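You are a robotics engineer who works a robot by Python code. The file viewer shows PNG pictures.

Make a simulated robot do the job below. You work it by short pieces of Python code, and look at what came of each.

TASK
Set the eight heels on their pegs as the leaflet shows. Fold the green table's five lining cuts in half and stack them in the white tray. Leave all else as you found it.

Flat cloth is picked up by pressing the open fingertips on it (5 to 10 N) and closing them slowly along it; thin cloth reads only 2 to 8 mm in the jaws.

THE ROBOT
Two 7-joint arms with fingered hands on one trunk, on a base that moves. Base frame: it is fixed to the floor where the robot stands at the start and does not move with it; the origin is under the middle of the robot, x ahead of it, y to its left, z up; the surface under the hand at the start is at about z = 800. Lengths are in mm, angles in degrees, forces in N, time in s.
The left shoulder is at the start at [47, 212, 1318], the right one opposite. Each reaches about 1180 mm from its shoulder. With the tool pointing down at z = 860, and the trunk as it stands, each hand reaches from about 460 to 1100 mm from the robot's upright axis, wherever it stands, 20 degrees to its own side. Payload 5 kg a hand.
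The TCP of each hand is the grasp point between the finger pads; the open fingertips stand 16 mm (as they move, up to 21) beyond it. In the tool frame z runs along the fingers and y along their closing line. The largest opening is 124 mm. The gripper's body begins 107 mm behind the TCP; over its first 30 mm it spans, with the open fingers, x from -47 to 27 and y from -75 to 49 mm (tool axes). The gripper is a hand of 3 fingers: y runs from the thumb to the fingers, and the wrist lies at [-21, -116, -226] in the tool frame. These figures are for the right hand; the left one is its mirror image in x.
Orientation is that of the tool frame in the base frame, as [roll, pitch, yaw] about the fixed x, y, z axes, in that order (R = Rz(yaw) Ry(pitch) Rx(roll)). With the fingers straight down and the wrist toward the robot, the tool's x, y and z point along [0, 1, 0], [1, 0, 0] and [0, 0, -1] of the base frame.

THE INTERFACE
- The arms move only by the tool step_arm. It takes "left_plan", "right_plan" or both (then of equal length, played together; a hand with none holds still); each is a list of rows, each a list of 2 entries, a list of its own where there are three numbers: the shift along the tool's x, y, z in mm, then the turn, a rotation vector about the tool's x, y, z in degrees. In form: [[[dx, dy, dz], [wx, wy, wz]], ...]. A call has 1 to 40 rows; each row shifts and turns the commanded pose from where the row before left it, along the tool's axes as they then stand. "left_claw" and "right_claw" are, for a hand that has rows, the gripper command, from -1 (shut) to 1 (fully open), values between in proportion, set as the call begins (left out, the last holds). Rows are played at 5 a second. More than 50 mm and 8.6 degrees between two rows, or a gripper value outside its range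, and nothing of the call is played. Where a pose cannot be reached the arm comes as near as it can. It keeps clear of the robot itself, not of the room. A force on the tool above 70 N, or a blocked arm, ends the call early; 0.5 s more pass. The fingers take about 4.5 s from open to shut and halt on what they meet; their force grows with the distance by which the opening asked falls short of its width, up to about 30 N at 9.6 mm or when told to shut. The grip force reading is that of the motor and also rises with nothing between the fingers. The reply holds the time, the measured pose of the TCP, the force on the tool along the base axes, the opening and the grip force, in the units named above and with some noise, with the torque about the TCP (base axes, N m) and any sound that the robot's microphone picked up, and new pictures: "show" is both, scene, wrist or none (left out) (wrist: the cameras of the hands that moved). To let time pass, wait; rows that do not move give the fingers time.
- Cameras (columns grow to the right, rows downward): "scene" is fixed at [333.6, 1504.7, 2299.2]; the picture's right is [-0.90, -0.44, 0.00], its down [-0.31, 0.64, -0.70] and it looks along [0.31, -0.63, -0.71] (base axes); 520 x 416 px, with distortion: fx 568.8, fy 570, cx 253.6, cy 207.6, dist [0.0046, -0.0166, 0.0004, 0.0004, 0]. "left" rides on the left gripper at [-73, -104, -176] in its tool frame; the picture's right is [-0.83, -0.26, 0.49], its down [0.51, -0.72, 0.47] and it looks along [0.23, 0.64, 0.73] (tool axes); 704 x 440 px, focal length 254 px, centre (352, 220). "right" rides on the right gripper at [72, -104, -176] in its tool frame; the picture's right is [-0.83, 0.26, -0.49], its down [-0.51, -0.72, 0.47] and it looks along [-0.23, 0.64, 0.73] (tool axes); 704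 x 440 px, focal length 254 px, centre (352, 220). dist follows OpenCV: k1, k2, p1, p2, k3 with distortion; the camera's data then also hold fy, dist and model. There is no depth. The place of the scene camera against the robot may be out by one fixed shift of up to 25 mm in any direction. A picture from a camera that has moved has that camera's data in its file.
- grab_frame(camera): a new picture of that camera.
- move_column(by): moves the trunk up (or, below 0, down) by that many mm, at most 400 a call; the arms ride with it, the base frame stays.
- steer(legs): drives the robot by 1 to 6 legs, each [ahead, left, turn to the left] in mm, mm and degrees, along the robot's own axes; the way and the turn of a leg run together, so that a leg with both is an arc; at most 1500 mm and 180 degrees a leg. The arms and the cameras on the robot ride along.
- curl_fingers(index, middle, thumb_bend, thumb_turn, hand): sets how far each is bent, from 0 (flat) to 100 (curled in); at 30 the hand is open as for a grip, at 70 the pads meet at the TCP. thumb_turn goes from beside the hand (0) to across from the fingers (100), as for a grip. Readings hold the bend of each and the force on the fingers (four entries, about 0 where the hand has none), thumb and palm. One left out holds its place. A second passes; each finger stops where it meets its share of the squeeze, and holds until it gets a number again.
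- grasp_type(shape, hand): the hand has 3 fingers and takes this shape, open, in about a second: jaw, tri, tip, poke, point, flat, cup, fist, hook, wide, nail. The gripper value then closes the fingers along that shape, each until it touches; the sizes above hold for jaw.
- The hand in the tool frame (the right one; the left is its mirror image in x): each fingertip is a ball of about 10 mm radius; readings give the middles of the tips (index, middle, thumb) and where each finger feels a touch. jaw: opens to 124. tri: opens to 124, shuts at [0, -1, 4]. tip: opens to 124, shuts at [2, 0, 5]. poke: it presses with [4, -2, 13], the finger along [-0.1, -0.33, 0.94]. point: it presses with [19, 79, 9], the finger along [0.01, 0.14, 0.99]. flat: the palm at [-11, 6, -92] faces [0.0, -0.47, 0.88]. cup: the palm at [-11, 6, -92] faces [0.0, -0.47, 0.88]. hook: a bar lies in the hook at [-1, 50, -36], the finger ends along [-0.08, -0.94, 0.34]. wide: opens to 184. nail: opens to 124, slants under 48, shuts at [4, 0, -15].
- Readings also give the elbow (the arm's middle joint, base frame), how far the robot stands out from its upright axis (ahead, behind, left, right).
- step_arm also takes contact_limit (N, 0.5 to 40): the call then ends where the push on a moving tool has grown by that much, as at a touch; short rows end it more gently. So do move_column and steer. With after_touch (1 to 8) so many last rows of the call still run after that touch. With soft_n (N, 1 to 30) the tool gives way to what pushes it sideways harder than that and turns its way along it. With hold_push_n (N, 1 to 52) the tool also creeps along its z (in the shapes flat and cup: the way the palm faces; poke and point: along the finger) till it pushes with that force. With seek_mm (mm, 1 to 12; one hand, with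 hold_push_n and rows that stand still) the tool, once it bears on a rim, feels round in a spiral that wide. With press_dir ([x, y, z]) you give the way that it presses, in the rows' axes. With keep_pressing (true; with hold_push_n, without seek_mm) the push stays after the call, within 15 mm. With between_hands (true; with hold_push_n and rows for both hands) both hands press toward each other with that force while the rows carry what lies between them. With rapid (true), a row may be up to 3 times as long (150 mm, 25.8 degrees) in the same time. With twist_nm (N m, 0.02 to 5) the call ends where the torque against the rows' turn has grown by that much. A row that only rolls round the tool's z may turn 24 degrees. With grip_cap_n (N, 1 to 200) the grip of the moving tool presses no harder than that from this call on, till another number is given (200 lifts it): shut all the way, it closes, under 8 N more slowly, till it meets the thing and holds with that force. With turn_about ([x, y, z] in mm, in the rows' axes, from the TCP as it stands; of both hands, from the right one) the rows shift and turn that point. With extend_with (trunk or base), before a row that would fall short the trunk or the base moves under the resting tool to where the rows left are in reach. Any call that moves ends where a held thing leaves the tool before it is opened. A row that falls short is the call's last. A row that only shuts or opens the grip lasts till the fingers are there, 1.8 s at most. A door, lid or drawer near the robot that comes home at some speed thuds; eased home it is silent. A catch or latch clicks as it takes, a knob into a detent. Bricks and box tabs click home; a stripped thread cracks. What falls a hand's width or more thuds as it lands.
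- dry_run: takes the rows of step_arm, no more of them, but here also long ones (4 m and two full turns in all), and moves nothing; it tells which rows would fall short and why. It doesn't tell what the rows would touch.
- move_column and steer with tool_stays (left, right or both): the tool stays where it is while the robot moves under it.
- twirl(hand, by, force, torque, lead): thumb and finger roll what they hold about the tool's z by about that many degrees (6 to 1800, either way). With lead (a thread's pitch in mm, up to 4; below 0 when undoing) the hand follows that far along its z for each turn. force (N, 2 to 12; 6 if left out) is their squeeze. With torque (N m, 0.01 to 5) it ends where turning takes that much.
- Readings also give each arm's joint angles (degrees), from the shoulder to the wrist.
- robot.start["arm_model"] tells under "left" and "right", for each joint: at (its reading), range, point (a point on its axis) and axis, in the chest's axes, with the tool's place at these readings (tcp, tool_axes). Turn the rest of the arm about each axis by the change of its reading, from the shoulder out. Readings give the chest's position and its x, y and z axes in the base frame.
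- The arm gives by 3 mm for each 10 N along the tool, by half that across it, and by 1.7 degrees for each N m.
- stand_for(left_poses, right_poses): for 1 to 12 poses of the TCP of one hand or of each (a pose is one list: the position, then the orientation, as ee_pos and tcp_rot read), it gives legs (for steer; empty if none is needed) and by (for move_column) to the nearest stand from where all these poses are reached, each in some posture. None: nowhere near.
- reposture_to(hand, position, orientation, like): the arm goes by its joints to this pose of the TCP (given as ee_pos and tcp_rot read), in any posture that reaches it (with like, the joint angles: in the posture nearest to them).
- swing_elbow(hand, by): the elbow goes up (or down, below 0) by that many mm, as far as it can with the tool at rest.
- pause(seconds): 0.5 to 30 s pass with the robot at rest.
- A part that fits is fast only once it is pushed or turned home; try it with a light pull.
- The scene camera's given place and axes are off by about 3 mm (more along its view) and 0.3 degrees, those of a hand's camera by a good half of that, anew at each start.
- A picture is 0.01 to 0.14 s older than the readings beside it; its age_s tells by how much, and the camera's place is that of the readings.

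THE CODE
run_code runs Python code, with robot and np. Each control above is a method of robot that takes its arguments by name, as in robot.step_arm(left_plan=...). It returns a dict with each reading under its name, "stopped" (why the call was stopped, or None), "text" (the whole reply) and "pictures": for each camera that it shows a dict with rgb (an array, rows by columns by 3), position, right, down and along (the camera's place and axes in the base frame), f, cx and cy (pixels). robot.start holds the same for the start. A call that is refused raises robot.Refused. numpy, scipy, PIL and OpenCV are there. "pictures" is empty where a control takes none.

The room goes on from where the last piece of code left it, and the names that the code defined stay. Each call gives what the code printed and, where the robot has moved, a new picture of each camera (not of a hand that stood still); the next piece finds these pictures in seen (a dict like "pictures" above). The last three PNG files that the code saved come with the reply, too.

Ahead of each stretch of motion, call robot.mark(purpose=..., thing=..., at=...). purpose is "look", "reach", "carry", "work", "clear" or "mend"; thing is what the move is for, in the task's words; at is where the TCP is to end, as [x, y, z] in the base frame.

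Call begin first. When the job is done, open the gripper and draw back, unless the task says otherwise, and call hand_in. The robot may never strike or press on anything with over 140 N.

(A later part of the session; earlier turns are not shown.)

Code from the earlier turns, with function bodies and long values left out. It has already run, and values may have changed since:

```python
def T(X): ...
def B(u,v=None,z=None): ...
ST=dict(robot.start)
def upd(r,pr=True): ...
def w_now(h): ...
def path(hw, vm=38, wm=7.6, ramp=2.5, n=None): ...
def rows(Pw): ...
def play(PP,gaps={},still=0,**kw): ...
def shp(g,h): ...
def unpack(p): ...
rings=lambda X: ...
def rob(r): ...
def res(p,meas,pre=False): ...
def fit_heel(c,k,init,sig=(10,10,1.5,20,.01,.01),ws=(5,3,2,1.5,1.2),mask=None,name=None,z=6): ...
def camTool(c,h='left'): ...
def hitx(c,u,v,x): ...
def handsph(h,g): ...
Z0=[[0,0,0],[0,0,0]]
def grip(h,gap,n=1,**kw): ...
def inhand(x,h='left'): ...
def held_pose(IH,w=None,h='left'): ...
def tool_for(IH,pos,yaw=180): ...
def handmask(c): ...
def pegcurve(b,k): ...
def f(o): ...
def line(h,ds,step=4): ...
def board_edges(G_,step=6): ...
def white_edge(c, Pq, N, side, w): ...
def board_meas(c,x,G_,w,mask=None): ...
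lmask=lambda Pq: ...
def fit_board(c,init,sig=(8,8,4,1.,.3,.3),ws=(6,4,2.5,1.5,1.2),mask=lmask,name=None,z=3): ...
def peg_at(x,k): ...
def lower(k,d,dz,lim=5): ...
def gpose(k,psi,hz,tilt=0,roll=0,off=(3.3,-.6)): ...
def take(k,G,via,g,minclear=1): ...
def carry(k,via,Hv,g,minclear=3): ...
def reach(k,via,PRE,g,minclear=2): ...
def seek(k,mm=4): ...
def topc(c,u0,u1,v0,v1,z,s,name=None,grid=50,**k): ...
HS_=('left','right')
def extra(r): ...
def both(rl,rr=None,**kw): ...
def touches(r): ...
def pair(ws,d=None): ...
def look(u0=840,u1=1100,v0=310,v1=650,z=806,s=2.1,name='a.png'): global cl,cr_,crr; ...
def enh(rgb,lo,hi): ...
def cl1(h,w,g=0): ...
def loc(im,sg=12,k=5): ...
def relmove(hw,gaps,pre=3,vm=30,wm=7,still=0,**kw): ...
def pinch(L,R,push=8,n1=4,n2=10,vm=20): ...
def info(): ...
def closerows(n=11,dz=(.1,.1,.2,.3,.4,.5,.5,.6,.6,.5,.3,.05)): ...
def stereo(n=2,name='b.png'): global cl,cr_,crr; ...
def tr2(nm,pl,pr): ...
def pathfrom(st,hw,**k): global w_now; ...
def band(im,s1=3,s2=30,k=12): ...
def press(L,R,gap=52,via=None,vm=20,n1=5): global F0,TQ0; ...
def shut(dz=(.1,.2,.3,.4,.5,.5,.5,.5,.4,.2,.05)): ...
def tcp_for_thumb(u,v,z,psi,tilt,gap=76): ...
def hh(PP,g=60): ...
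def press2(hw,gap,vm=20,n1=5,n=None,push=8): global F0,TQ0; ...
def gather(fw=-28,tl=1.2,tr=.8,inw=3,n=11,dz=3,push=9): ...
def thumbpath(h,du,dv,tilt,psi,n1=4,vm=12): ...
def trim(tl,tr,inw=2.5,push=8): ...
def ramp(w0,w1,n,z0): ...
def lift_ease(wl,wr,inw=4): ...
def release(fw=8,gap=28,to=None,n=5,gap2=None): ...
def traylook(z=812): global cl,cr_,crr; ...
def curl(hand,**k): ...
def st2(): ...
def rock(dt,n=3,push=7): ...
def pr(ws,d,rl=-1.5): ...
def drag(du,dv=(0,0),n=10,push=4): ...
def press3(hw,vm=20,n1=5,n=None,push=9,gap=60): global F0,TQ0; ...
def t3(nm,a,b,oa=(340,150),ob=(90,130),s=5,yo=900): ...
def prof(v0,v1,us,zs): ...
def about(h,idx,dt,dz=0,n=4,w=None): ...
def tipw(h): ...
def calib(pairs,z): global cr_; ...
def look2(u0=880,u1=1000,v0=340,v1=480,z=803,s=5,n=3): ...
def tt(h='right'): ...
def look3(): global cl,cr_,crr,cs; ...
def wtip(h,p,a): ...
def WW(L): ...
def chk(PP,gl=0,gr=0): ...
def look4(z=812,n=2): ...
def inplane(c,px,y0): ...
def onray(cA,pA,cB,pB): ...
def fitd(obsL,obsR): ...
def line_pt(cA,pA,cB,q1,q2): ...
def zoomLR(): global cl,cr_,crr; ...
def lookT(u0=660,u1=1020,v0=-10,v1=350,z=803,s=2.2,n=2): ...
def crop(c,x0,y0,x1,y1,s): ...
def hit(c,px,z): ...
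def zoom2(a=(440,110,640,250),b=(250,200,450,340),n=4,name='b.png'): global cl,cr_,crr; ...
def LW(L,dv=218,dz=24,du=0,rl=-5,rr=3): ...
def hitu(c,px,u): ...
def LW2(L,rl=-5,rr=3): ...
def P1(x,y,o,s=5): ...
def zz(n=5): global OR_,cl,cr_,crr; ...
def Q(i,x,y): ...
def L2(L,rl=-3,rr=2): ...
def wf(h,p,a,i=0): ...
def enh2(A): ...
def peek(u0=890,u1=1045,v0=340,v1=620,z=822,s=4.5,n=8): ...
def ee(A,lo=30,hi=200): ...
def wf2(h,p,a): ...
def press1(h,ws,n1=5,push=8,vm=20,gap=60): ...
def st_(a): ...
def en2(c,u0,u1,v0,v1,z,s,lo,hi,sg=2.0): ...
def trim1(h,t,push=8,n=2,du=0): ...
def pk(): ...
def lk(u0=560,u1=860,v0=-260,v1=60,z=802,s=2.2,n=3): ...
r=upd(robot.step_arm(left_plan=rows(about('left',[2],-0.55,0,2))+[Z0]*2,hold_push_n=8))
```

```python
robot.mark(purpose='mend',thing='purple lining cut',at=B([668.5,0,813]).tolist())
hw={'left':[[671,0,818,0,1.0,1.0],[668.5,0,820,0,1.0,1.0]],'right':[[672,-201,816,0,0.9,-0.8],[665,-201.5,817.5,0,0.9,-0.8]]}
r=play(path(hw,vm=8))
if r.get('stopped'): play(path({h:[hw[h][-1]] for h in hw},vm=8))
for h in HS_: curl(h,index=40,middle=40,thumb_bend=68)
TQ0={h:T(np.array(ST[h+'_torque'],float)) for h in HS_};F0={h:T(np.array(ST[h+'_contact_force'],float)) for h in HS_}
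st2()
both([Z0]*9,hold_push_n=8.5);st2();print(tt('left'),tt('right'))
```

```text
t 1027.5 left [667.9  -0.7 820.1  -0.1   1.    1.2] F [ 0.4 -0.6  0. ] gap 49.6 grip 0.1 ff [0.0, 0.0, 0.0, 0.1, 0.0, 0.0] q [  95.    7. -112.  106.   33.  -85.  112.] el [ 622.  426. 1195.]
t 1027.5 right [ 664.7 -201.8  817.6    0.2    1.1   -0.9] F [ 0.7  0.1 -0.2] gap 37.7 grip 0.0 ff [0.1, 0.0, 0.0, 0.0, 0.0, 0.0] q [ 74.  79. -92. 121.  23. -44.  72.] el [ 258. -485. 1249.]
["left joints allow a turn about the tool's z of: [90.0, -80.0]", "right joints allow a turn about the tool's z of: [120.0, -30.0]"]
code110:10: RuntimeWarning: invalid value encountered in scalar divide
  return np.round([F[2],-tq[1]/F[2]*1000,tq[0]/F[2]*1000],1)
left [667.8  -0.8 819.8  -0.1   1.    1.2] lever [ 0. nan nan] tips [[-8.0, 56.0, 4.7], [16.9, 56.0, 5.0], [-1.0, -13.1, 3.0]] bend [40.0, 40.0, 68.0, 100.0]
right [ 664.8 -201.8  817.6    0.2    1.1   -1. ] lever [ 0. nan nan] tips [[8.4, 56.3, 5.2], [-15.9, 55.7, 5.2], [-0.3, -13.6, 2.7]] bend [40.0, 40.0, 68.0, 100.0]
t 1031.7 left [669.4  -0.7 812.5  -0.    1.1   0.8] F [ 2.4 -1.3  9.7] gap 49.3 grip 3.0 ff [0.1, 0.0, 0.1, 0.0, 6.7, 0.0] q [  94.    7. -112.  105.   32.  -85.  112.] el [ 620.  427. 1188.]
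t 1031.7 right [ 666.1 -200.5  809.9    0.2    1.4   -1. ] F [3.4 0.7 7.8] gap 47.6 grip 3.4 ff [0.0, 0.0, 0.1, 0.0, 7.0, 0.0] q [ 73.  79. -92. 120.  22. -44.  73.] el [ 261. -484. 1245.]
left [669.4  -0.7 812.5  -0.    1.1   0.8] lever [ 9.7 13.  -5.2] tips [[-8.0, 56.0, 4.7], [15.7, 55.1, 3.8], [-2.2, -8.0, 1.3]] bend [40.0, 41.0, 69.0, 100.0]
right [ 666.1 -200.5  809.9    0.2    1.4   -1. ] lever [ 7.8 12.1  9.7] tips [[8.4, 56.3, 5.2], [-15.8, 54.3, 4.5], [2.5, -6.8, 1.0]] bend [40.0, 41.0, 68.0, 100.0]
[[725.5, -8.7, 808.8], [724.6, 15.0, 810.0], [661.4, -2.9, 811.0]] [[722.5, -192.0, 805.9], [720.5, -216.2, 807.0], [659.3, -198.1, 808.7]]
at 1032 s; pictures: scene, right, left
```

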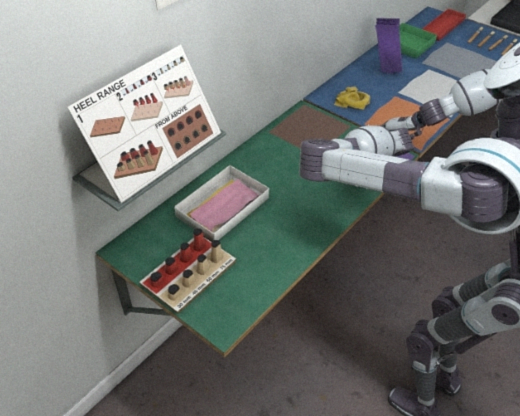

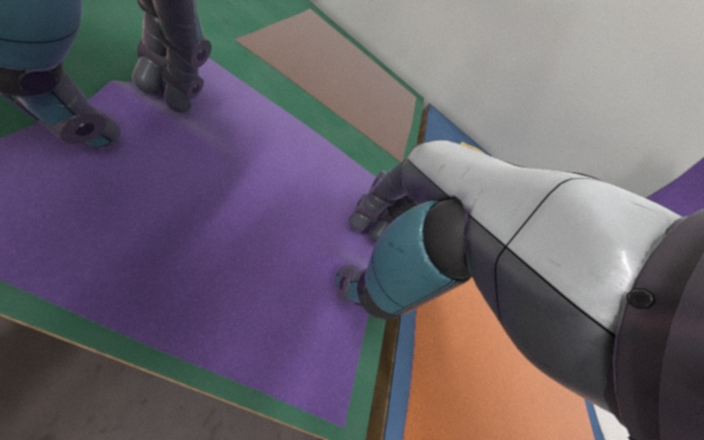

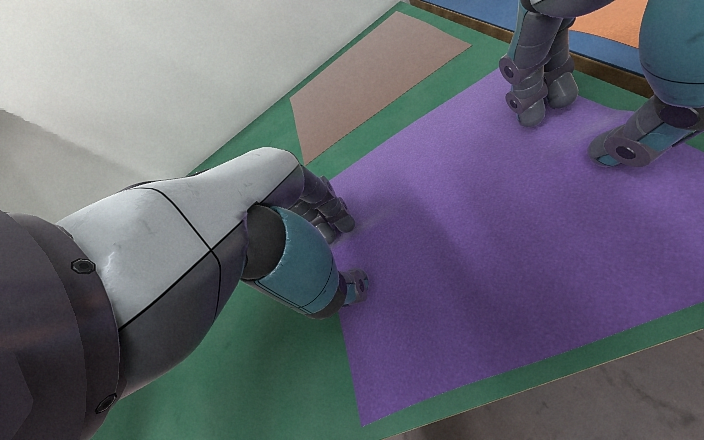

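```python
robot.mark(purpose='work',thing='purple lining cut',at=B([668.5,0,813]).tolist())
for h in HS_: curl(h,index=52,middle=53)
st2();print(tt('left'),tt('right'))
lk(560,830,-250,50,s=2.3)
```

```text
left [669.2  -1.7 813.4  -0.    1.    0.6] lever [  9.7  13.1 -13.7] tips [[-8.1, 38.8, 4.8], [14.7, 36.0, 4.6], [2.0, -14.8, 1.8]] bend [52.0, 53.0, 66.0, 100.0]
right [ 665.6 -200.8  810.9    0.3    1.4   -0.8] lever [ 8.7 28.7  8.5] tips [[9.1, 36.2, 5.3], [-15.1, 35.4, 4.6], [-0.3, -13.9, 0.7]] bend [53.0, 53.0, 64.0, 100.0]
[[708.0, -9.8, 809.2], [705.2, 13.0, 809.6], [654.4, 0.3, 811.4]] [[701.9, -191.5, 806.4], [701.2, -215.7, 807.4], [651.8, -201.2, 809.9]]
at 1035 s; pictures: scene, right, left, b.png, a.png
```

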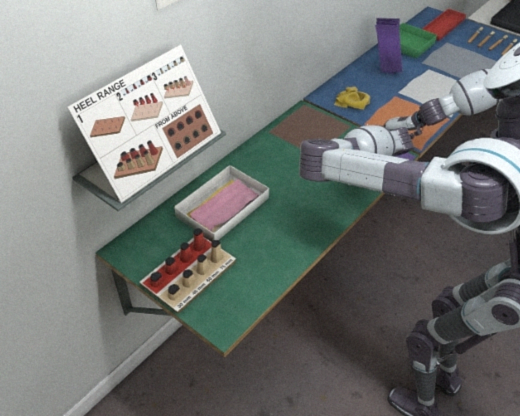

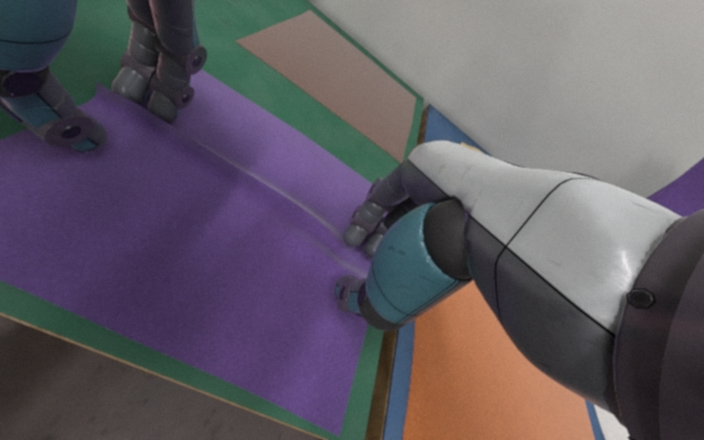

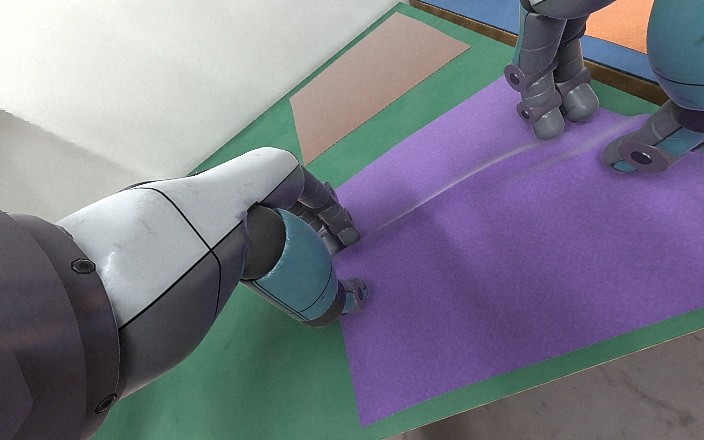

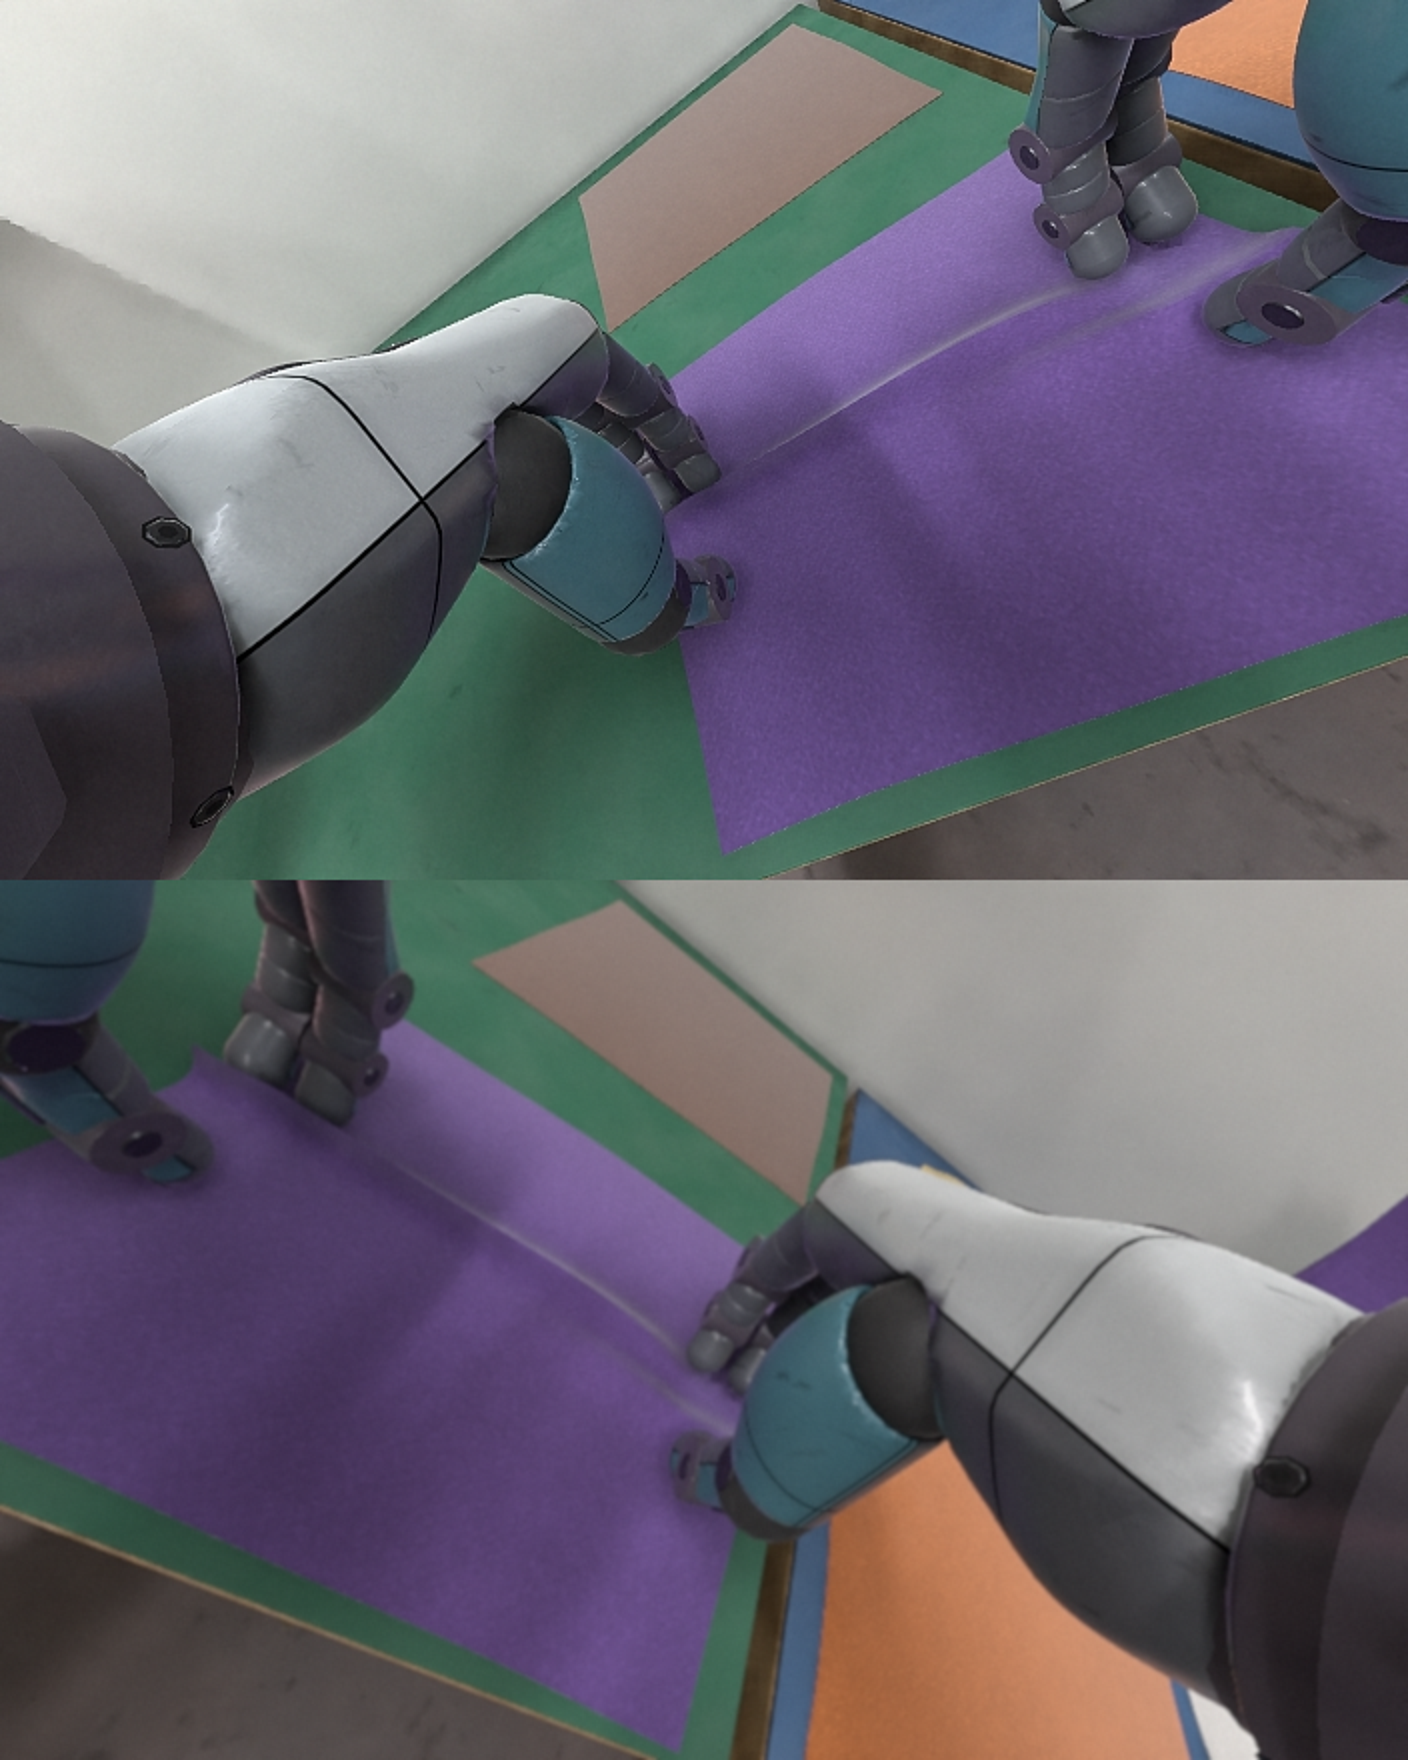

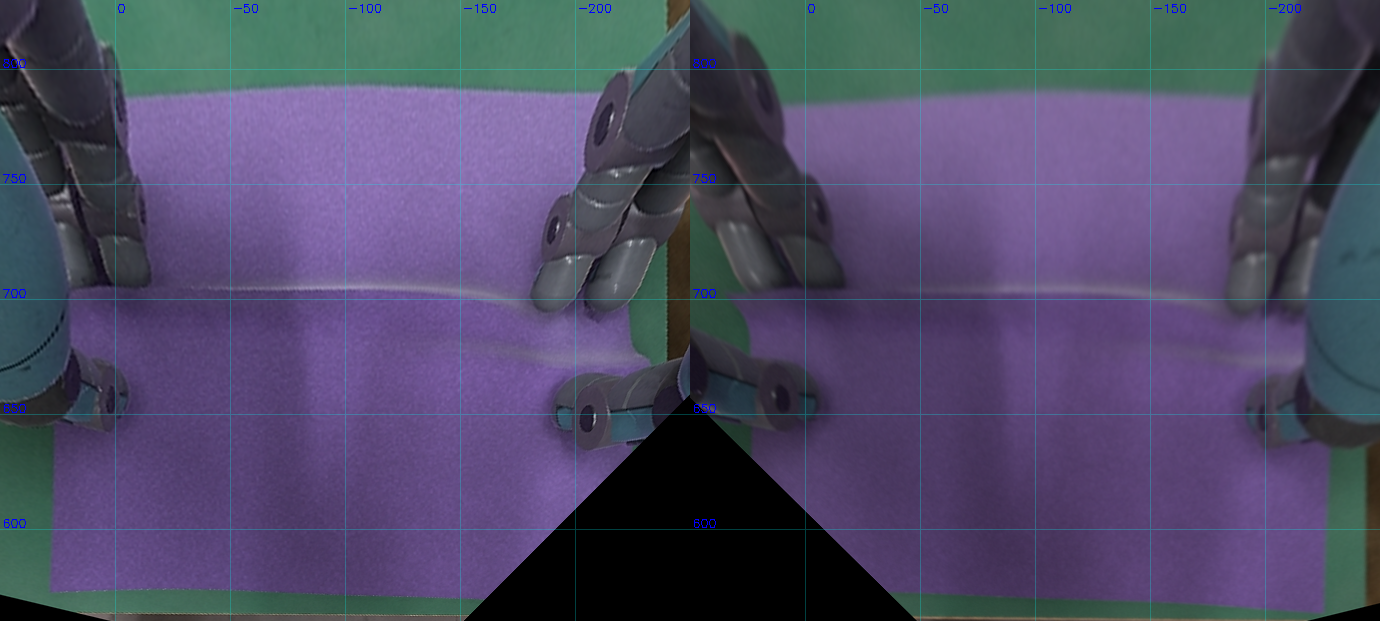

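```python
for h in HS_: curl(h,index=63,middle=64)
st2();print(tt('left'),tt('right'))
lk(560,830,-250,50,s=2.3)
```

```text
left [670.1  -1.  814.4  -0.    1.6   0.6] lever [10.2 23.1 -7.2] tips [[-8.8, 33.1, 5.7], [14.1, 20.0, 4.7], [-0.3, -16.8, 3.2]] bend [54.0, 63.0, 65.0, 100.0]
right [ 663.7 -201.4  811.6    0.2    1.1   -0.9] lever [ 11.9 -10.6   4.2] tips [[9.4, 20.6, 4.6], [-15.7, 18.2, 4.8], [0.2, -10.5, 3.9]] bend [64.0, 64.0, 66.0, 100.0]
[[703.3, -9.7, 809.5], [690.2, 13.2, 810.4], [653.4, -1.2, 810.7]] [[684.4, -192.0, 807.2], [682.1, -217.1, 807.4], [653.3, -201.3, 807.5]]
at 1038 s; pictures: scene, right, left, b.png, a.png
```

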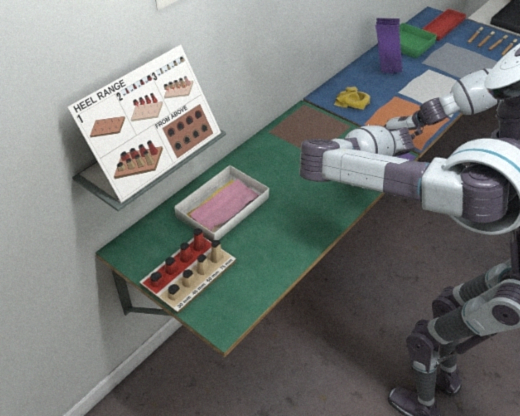

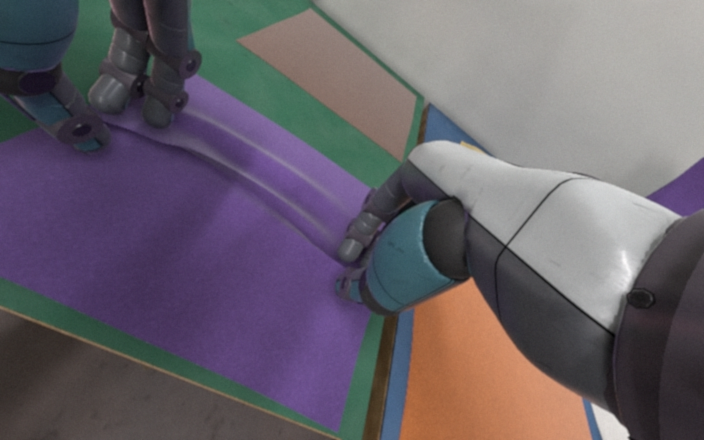

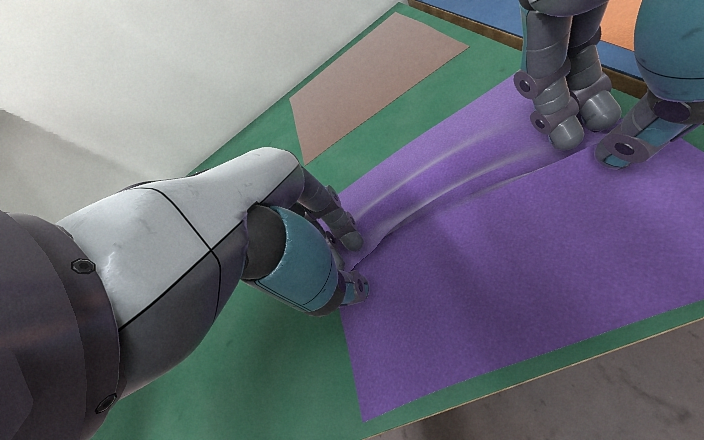

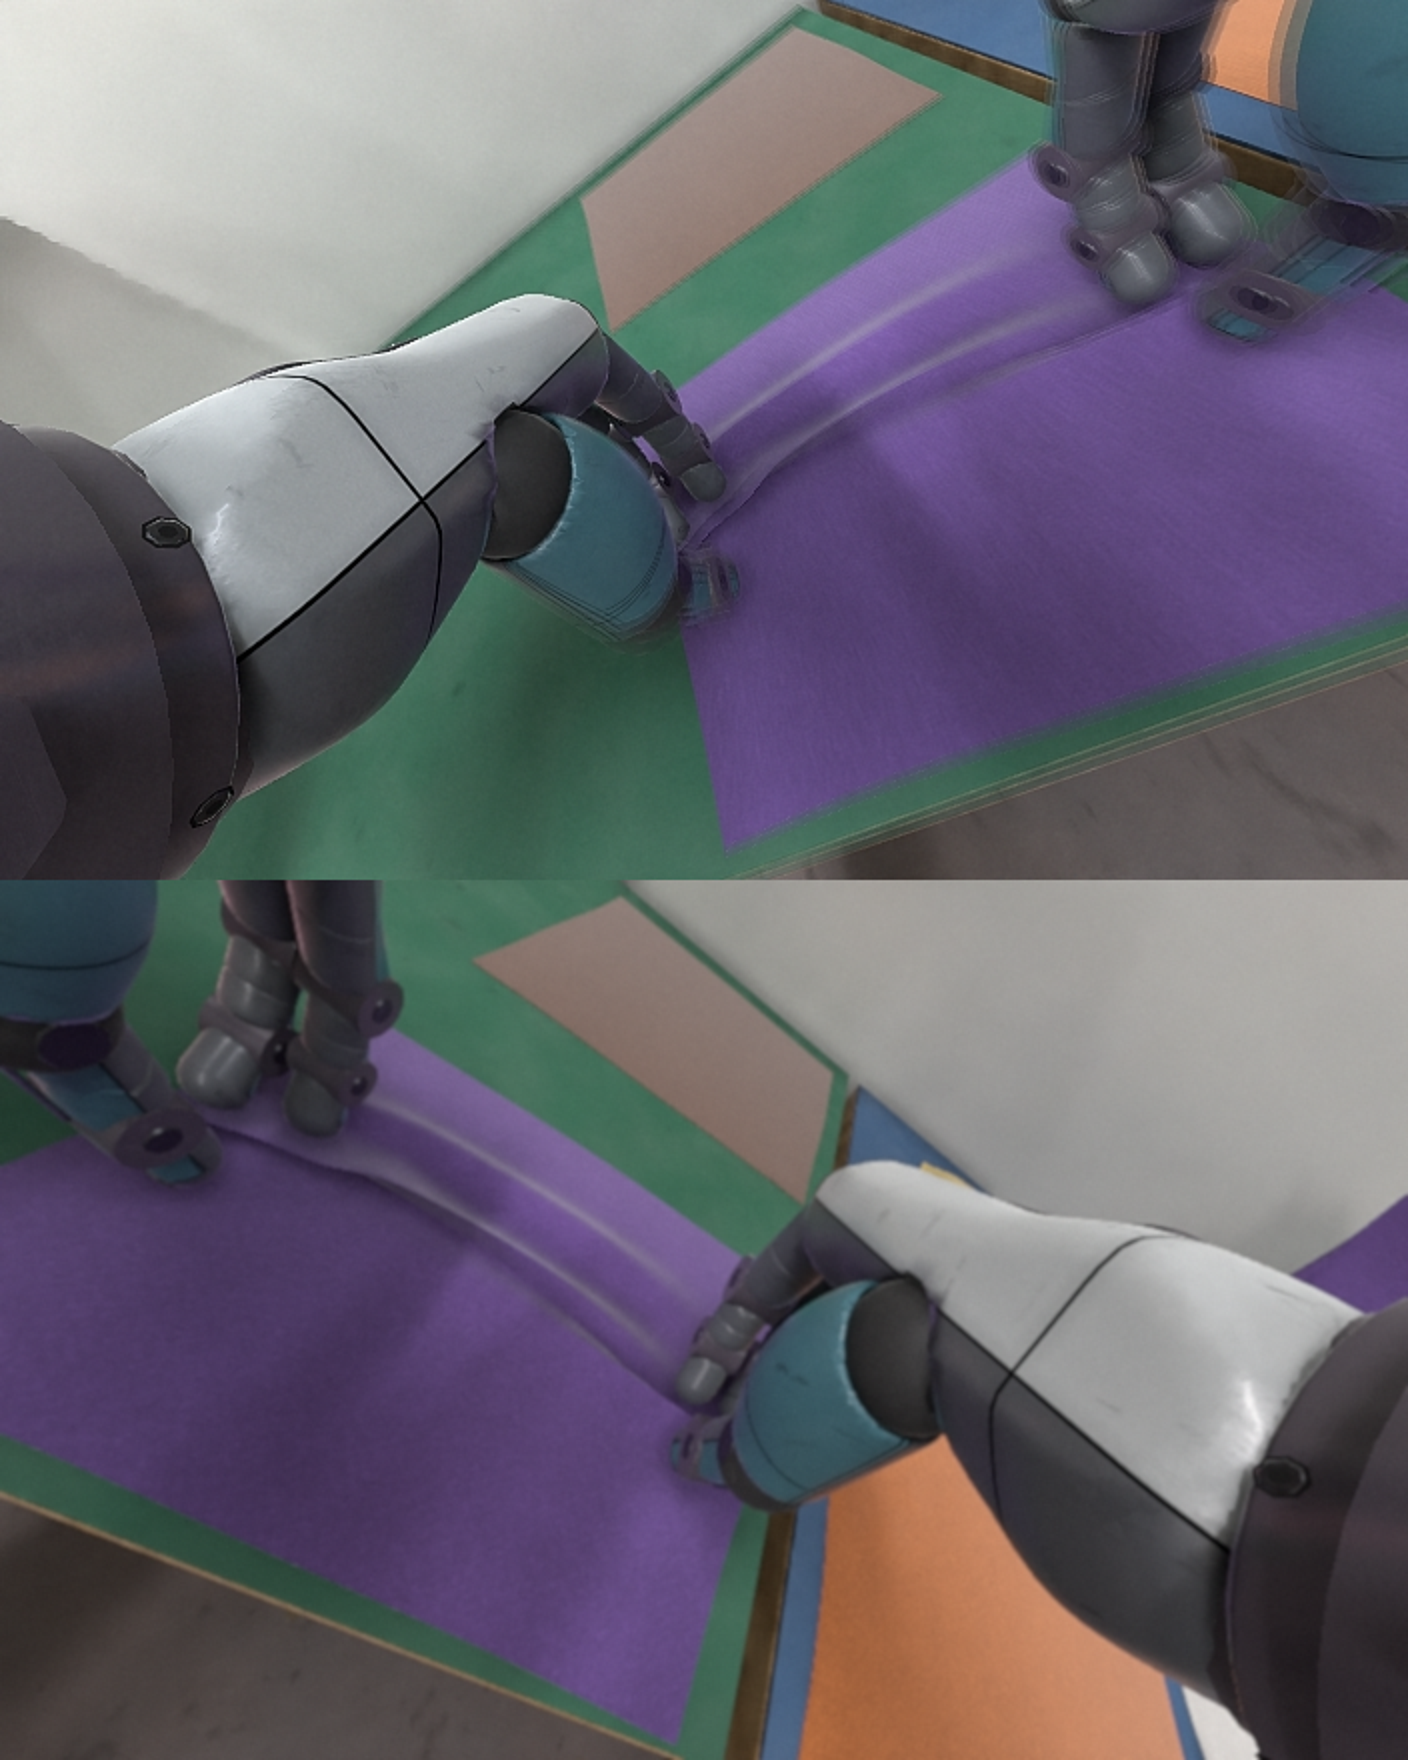

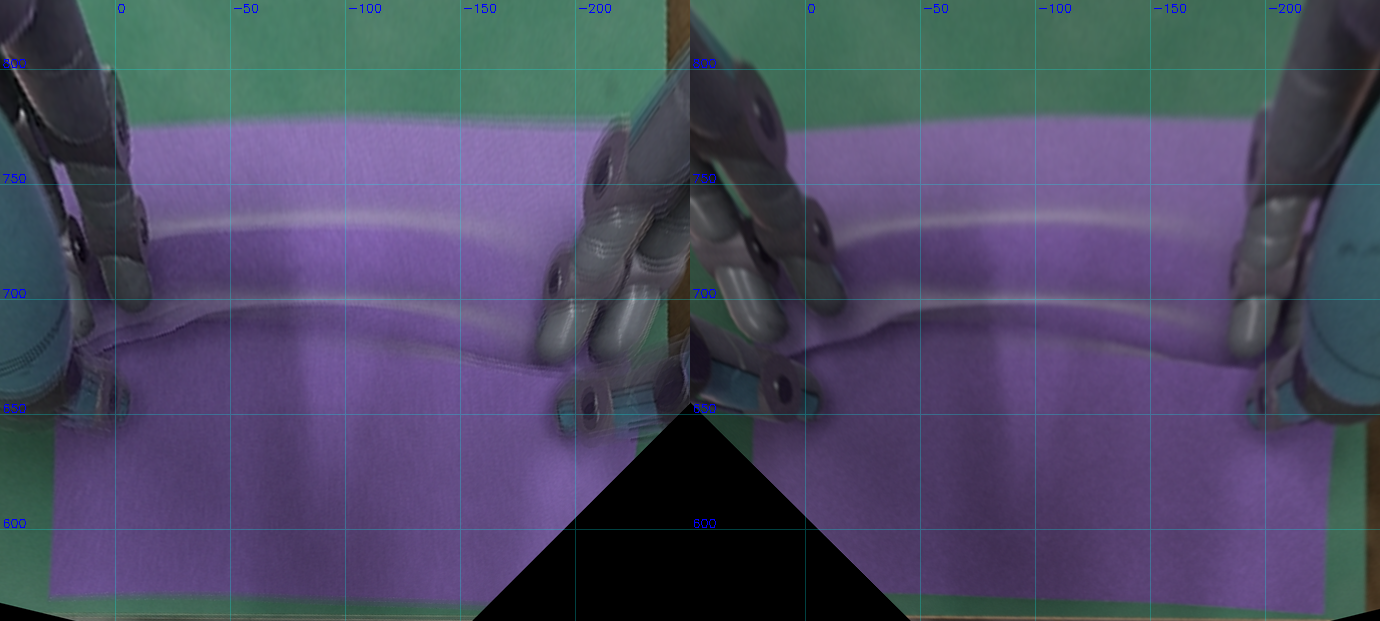

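```python
both([Z0]*6,hold_push_n=7,left_claw=-1,right_claw=-1,grip_cap_n=22);st2();print(tt('left'),tt('right'))
lk(560,830,-250,50,s=2.3)
```

```text
t 1040.6 left [669.3   0.2 814.5   0.1   1.3   0.8] F [2.  1.5 7.8] gap 0.0 grip 21.9 ff [0.1, 0.0, 0.1, 0.0, 0.0, 0.0] q [  94.    7. -112.  105.   32.  -85.  112.] el [ 620.  428. 1189.]
t 1040.6 right [ 664.8 -201.1  813.4    0.1    1.1   -0.8] F [-0.   0.4  7. ] gap 0.0 grip 22.1 ff [0.1, 0.1, 0.1, 0.0, 0.0, 0.1] q [ 74.  79. -91. 120.  23. -44.  73.] el [ 260. -485. 1247.]
left [669.3   0.2 814.5   0.1   1.3   0.8] lever [ 7.8 19.9 -5.5] tips [[-10.0, 10.7, 5.9], [16.6, 13.2, 4.0], [2.0, 1.4, 1.2]] bend [68.0, 68.0, 70.0, 100.0]
right [ 664.8 -201.1  813.4    0.1    1.1   -0.8] lever [ 7.  11.1 -3. ] tips [[7.4, 8.5, 5.7], [-15.5, 3.0, 5.0], [-3.0, -8.0, 3.8]] bend [68.0, 71.0, 70.0, 100.0]
[[680.1, -9.8, 808.7], [682.5, 16.8, 811.0], [670.7, 2.2, 813.4]] [[673.4, -193.8, 807.8], [667.9, -216.7, 808.7], [656.9, -204.2, 809.5]]
at 1041 s; pictures: scene, right, left, b.png, a.png
```

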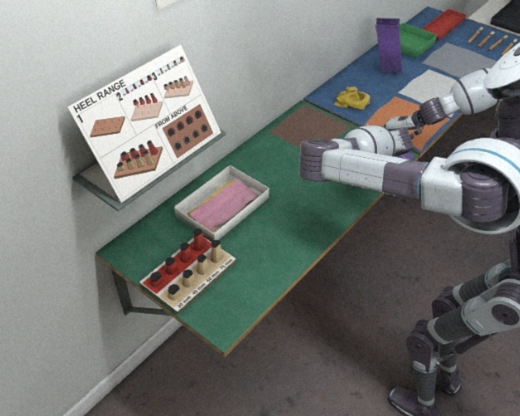

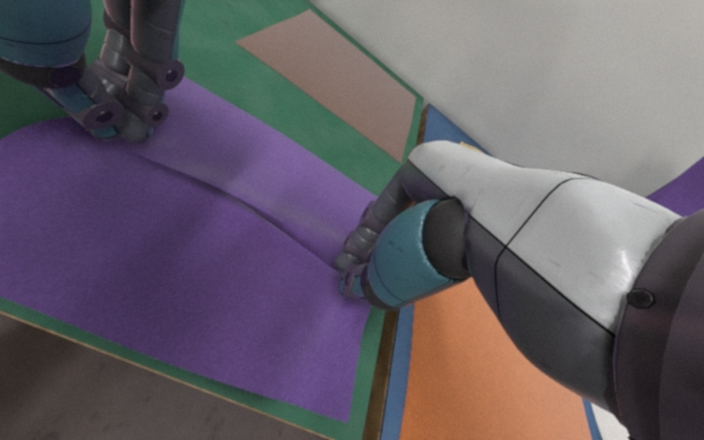

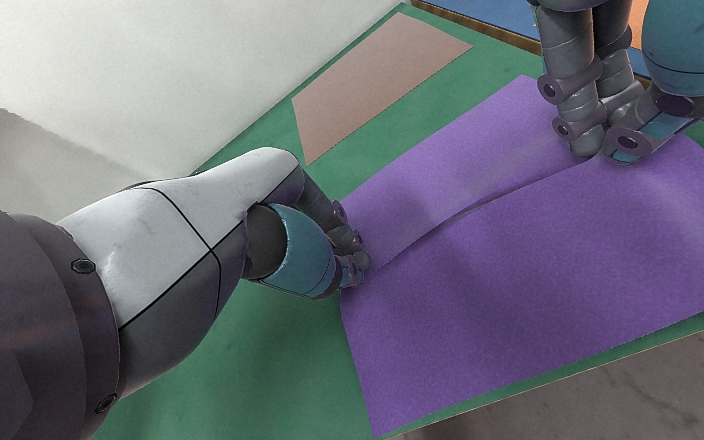

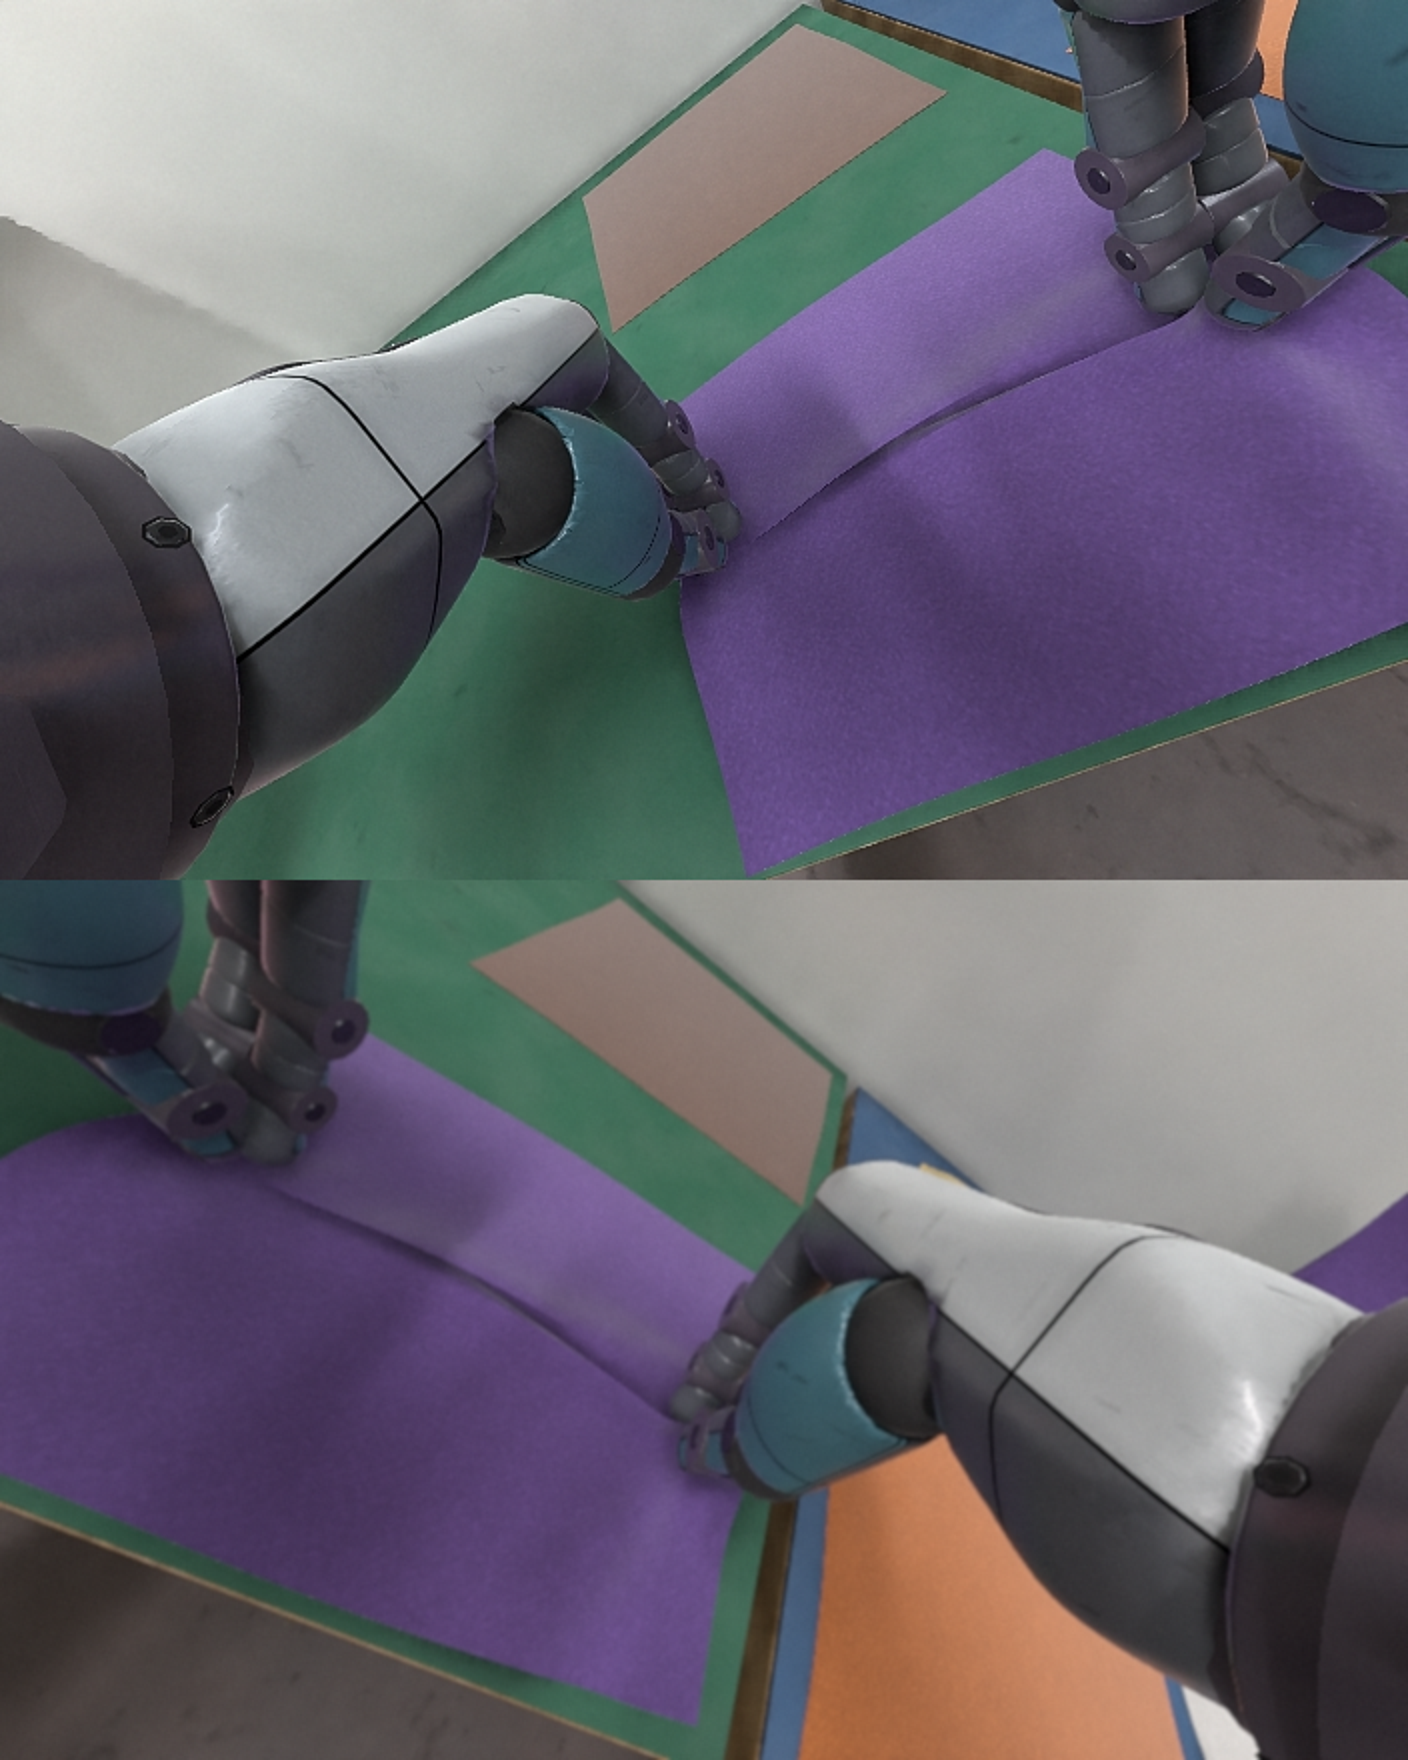

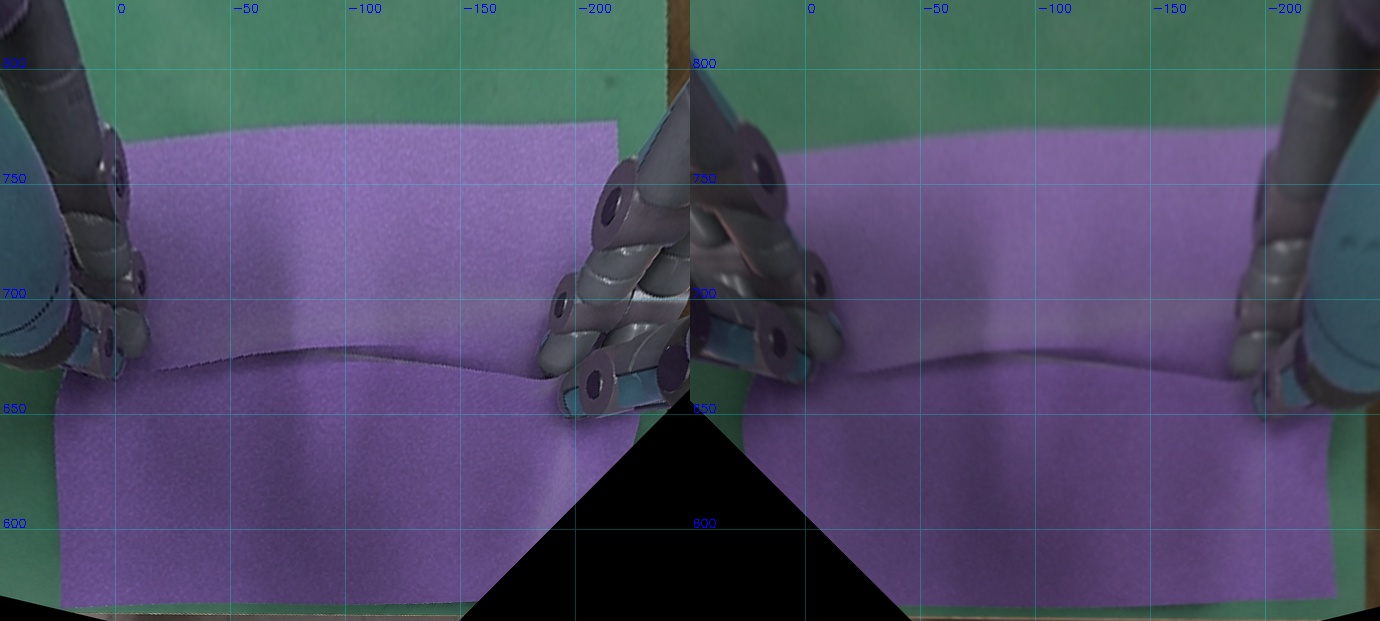

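```python
robot.mark(purpose='carry',thing='purple lining cut',at=B([672,-2,850]).tolist())
wl,wr=w_now('left'),w_now('right')
lift_ease(wl,wr,inw=2)
PP=path({'left':[[672,-3,835,0,0.5,0]],'right':[[668,-198,833,0,0.5,0]]},vm=7)
play(PP);print(tt('left'),tt('right'))
lk(560,830,-250,50,s=2.3)
```

```text
t 1042.1 left [667.9  -2.4 816.8  -0.1   0.9   0.9] F [ 0.1 -0.6  0.4] gap 0.0 grip 21.7 ff [0.1, 0.0, 0.0, 0.1, 0.1, 0.1] q [  94.    7. -112.  105.   33.  -85.  112.] el [ 620.  427. 1189.]
t 1042.1 right [ 665.  -200.1  816.4    0.1    1.    -0.7] F [0.1 0.3 0.5] gap 0.0 grip 21.6 ff [0.0, 0.0, 0.1, 0.1, 0.1, 0.1] q [ 74.  79. -91. 121.  23. -44.  72.] el [ 259. -485. 1248.]
left tips [[-10.4, 9.2, 6.3], [16.6, 13.2, 4.0], [2.0, 1.4, 1.2]] torque [0.09 0.04 0.04]
right tips [[7.4, 8.5, 5.7], [-15.5, 2.9, 6.4], [-3.0, -8.0, 3.8]] torque [0.01 0.04 0.02]
t 1043.8 left [672.   -3.5 833.6   0.4   0.6   0.1] F [ 0.1 -0.2  0. ] gap 0.0 grip 21.8 ff [0.0, 0.0, 0.0, 0.0, 0.0, 0.0] q [  95.    8. -110.  106.   34.  -85.  111.] el [ 622.  432. 1196.]
t 1043.8 right [ 668.  -198.2  832.6   -0.4    0.3    0. ] F [-0.   0.1  0.1] gap 0.0 grip 21.9 ff [0.0, 0.0, 0.1, 0.1, 0.0, 0.0] q [ 75.  80. -90. 122.  27. -45.  70.] el [ 257. -486. 1253.]
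["left joints allow a turn about the tool's z of: [90.0, -80.0]", "right joints allow a turn about the tool's z of: [120.0, -30.0]"]
[[681.3, -13.8, 827.4], [685.1, 13.2, 829.8], [673.4, -1.5, 832.4]] [[676.6, -190.9, 826.9], [670.8, -213.7, 826.2], [660.0, -201.2, 828.8]]
at 1045 s; pictures: scene, right, left, b.png, a.png
```

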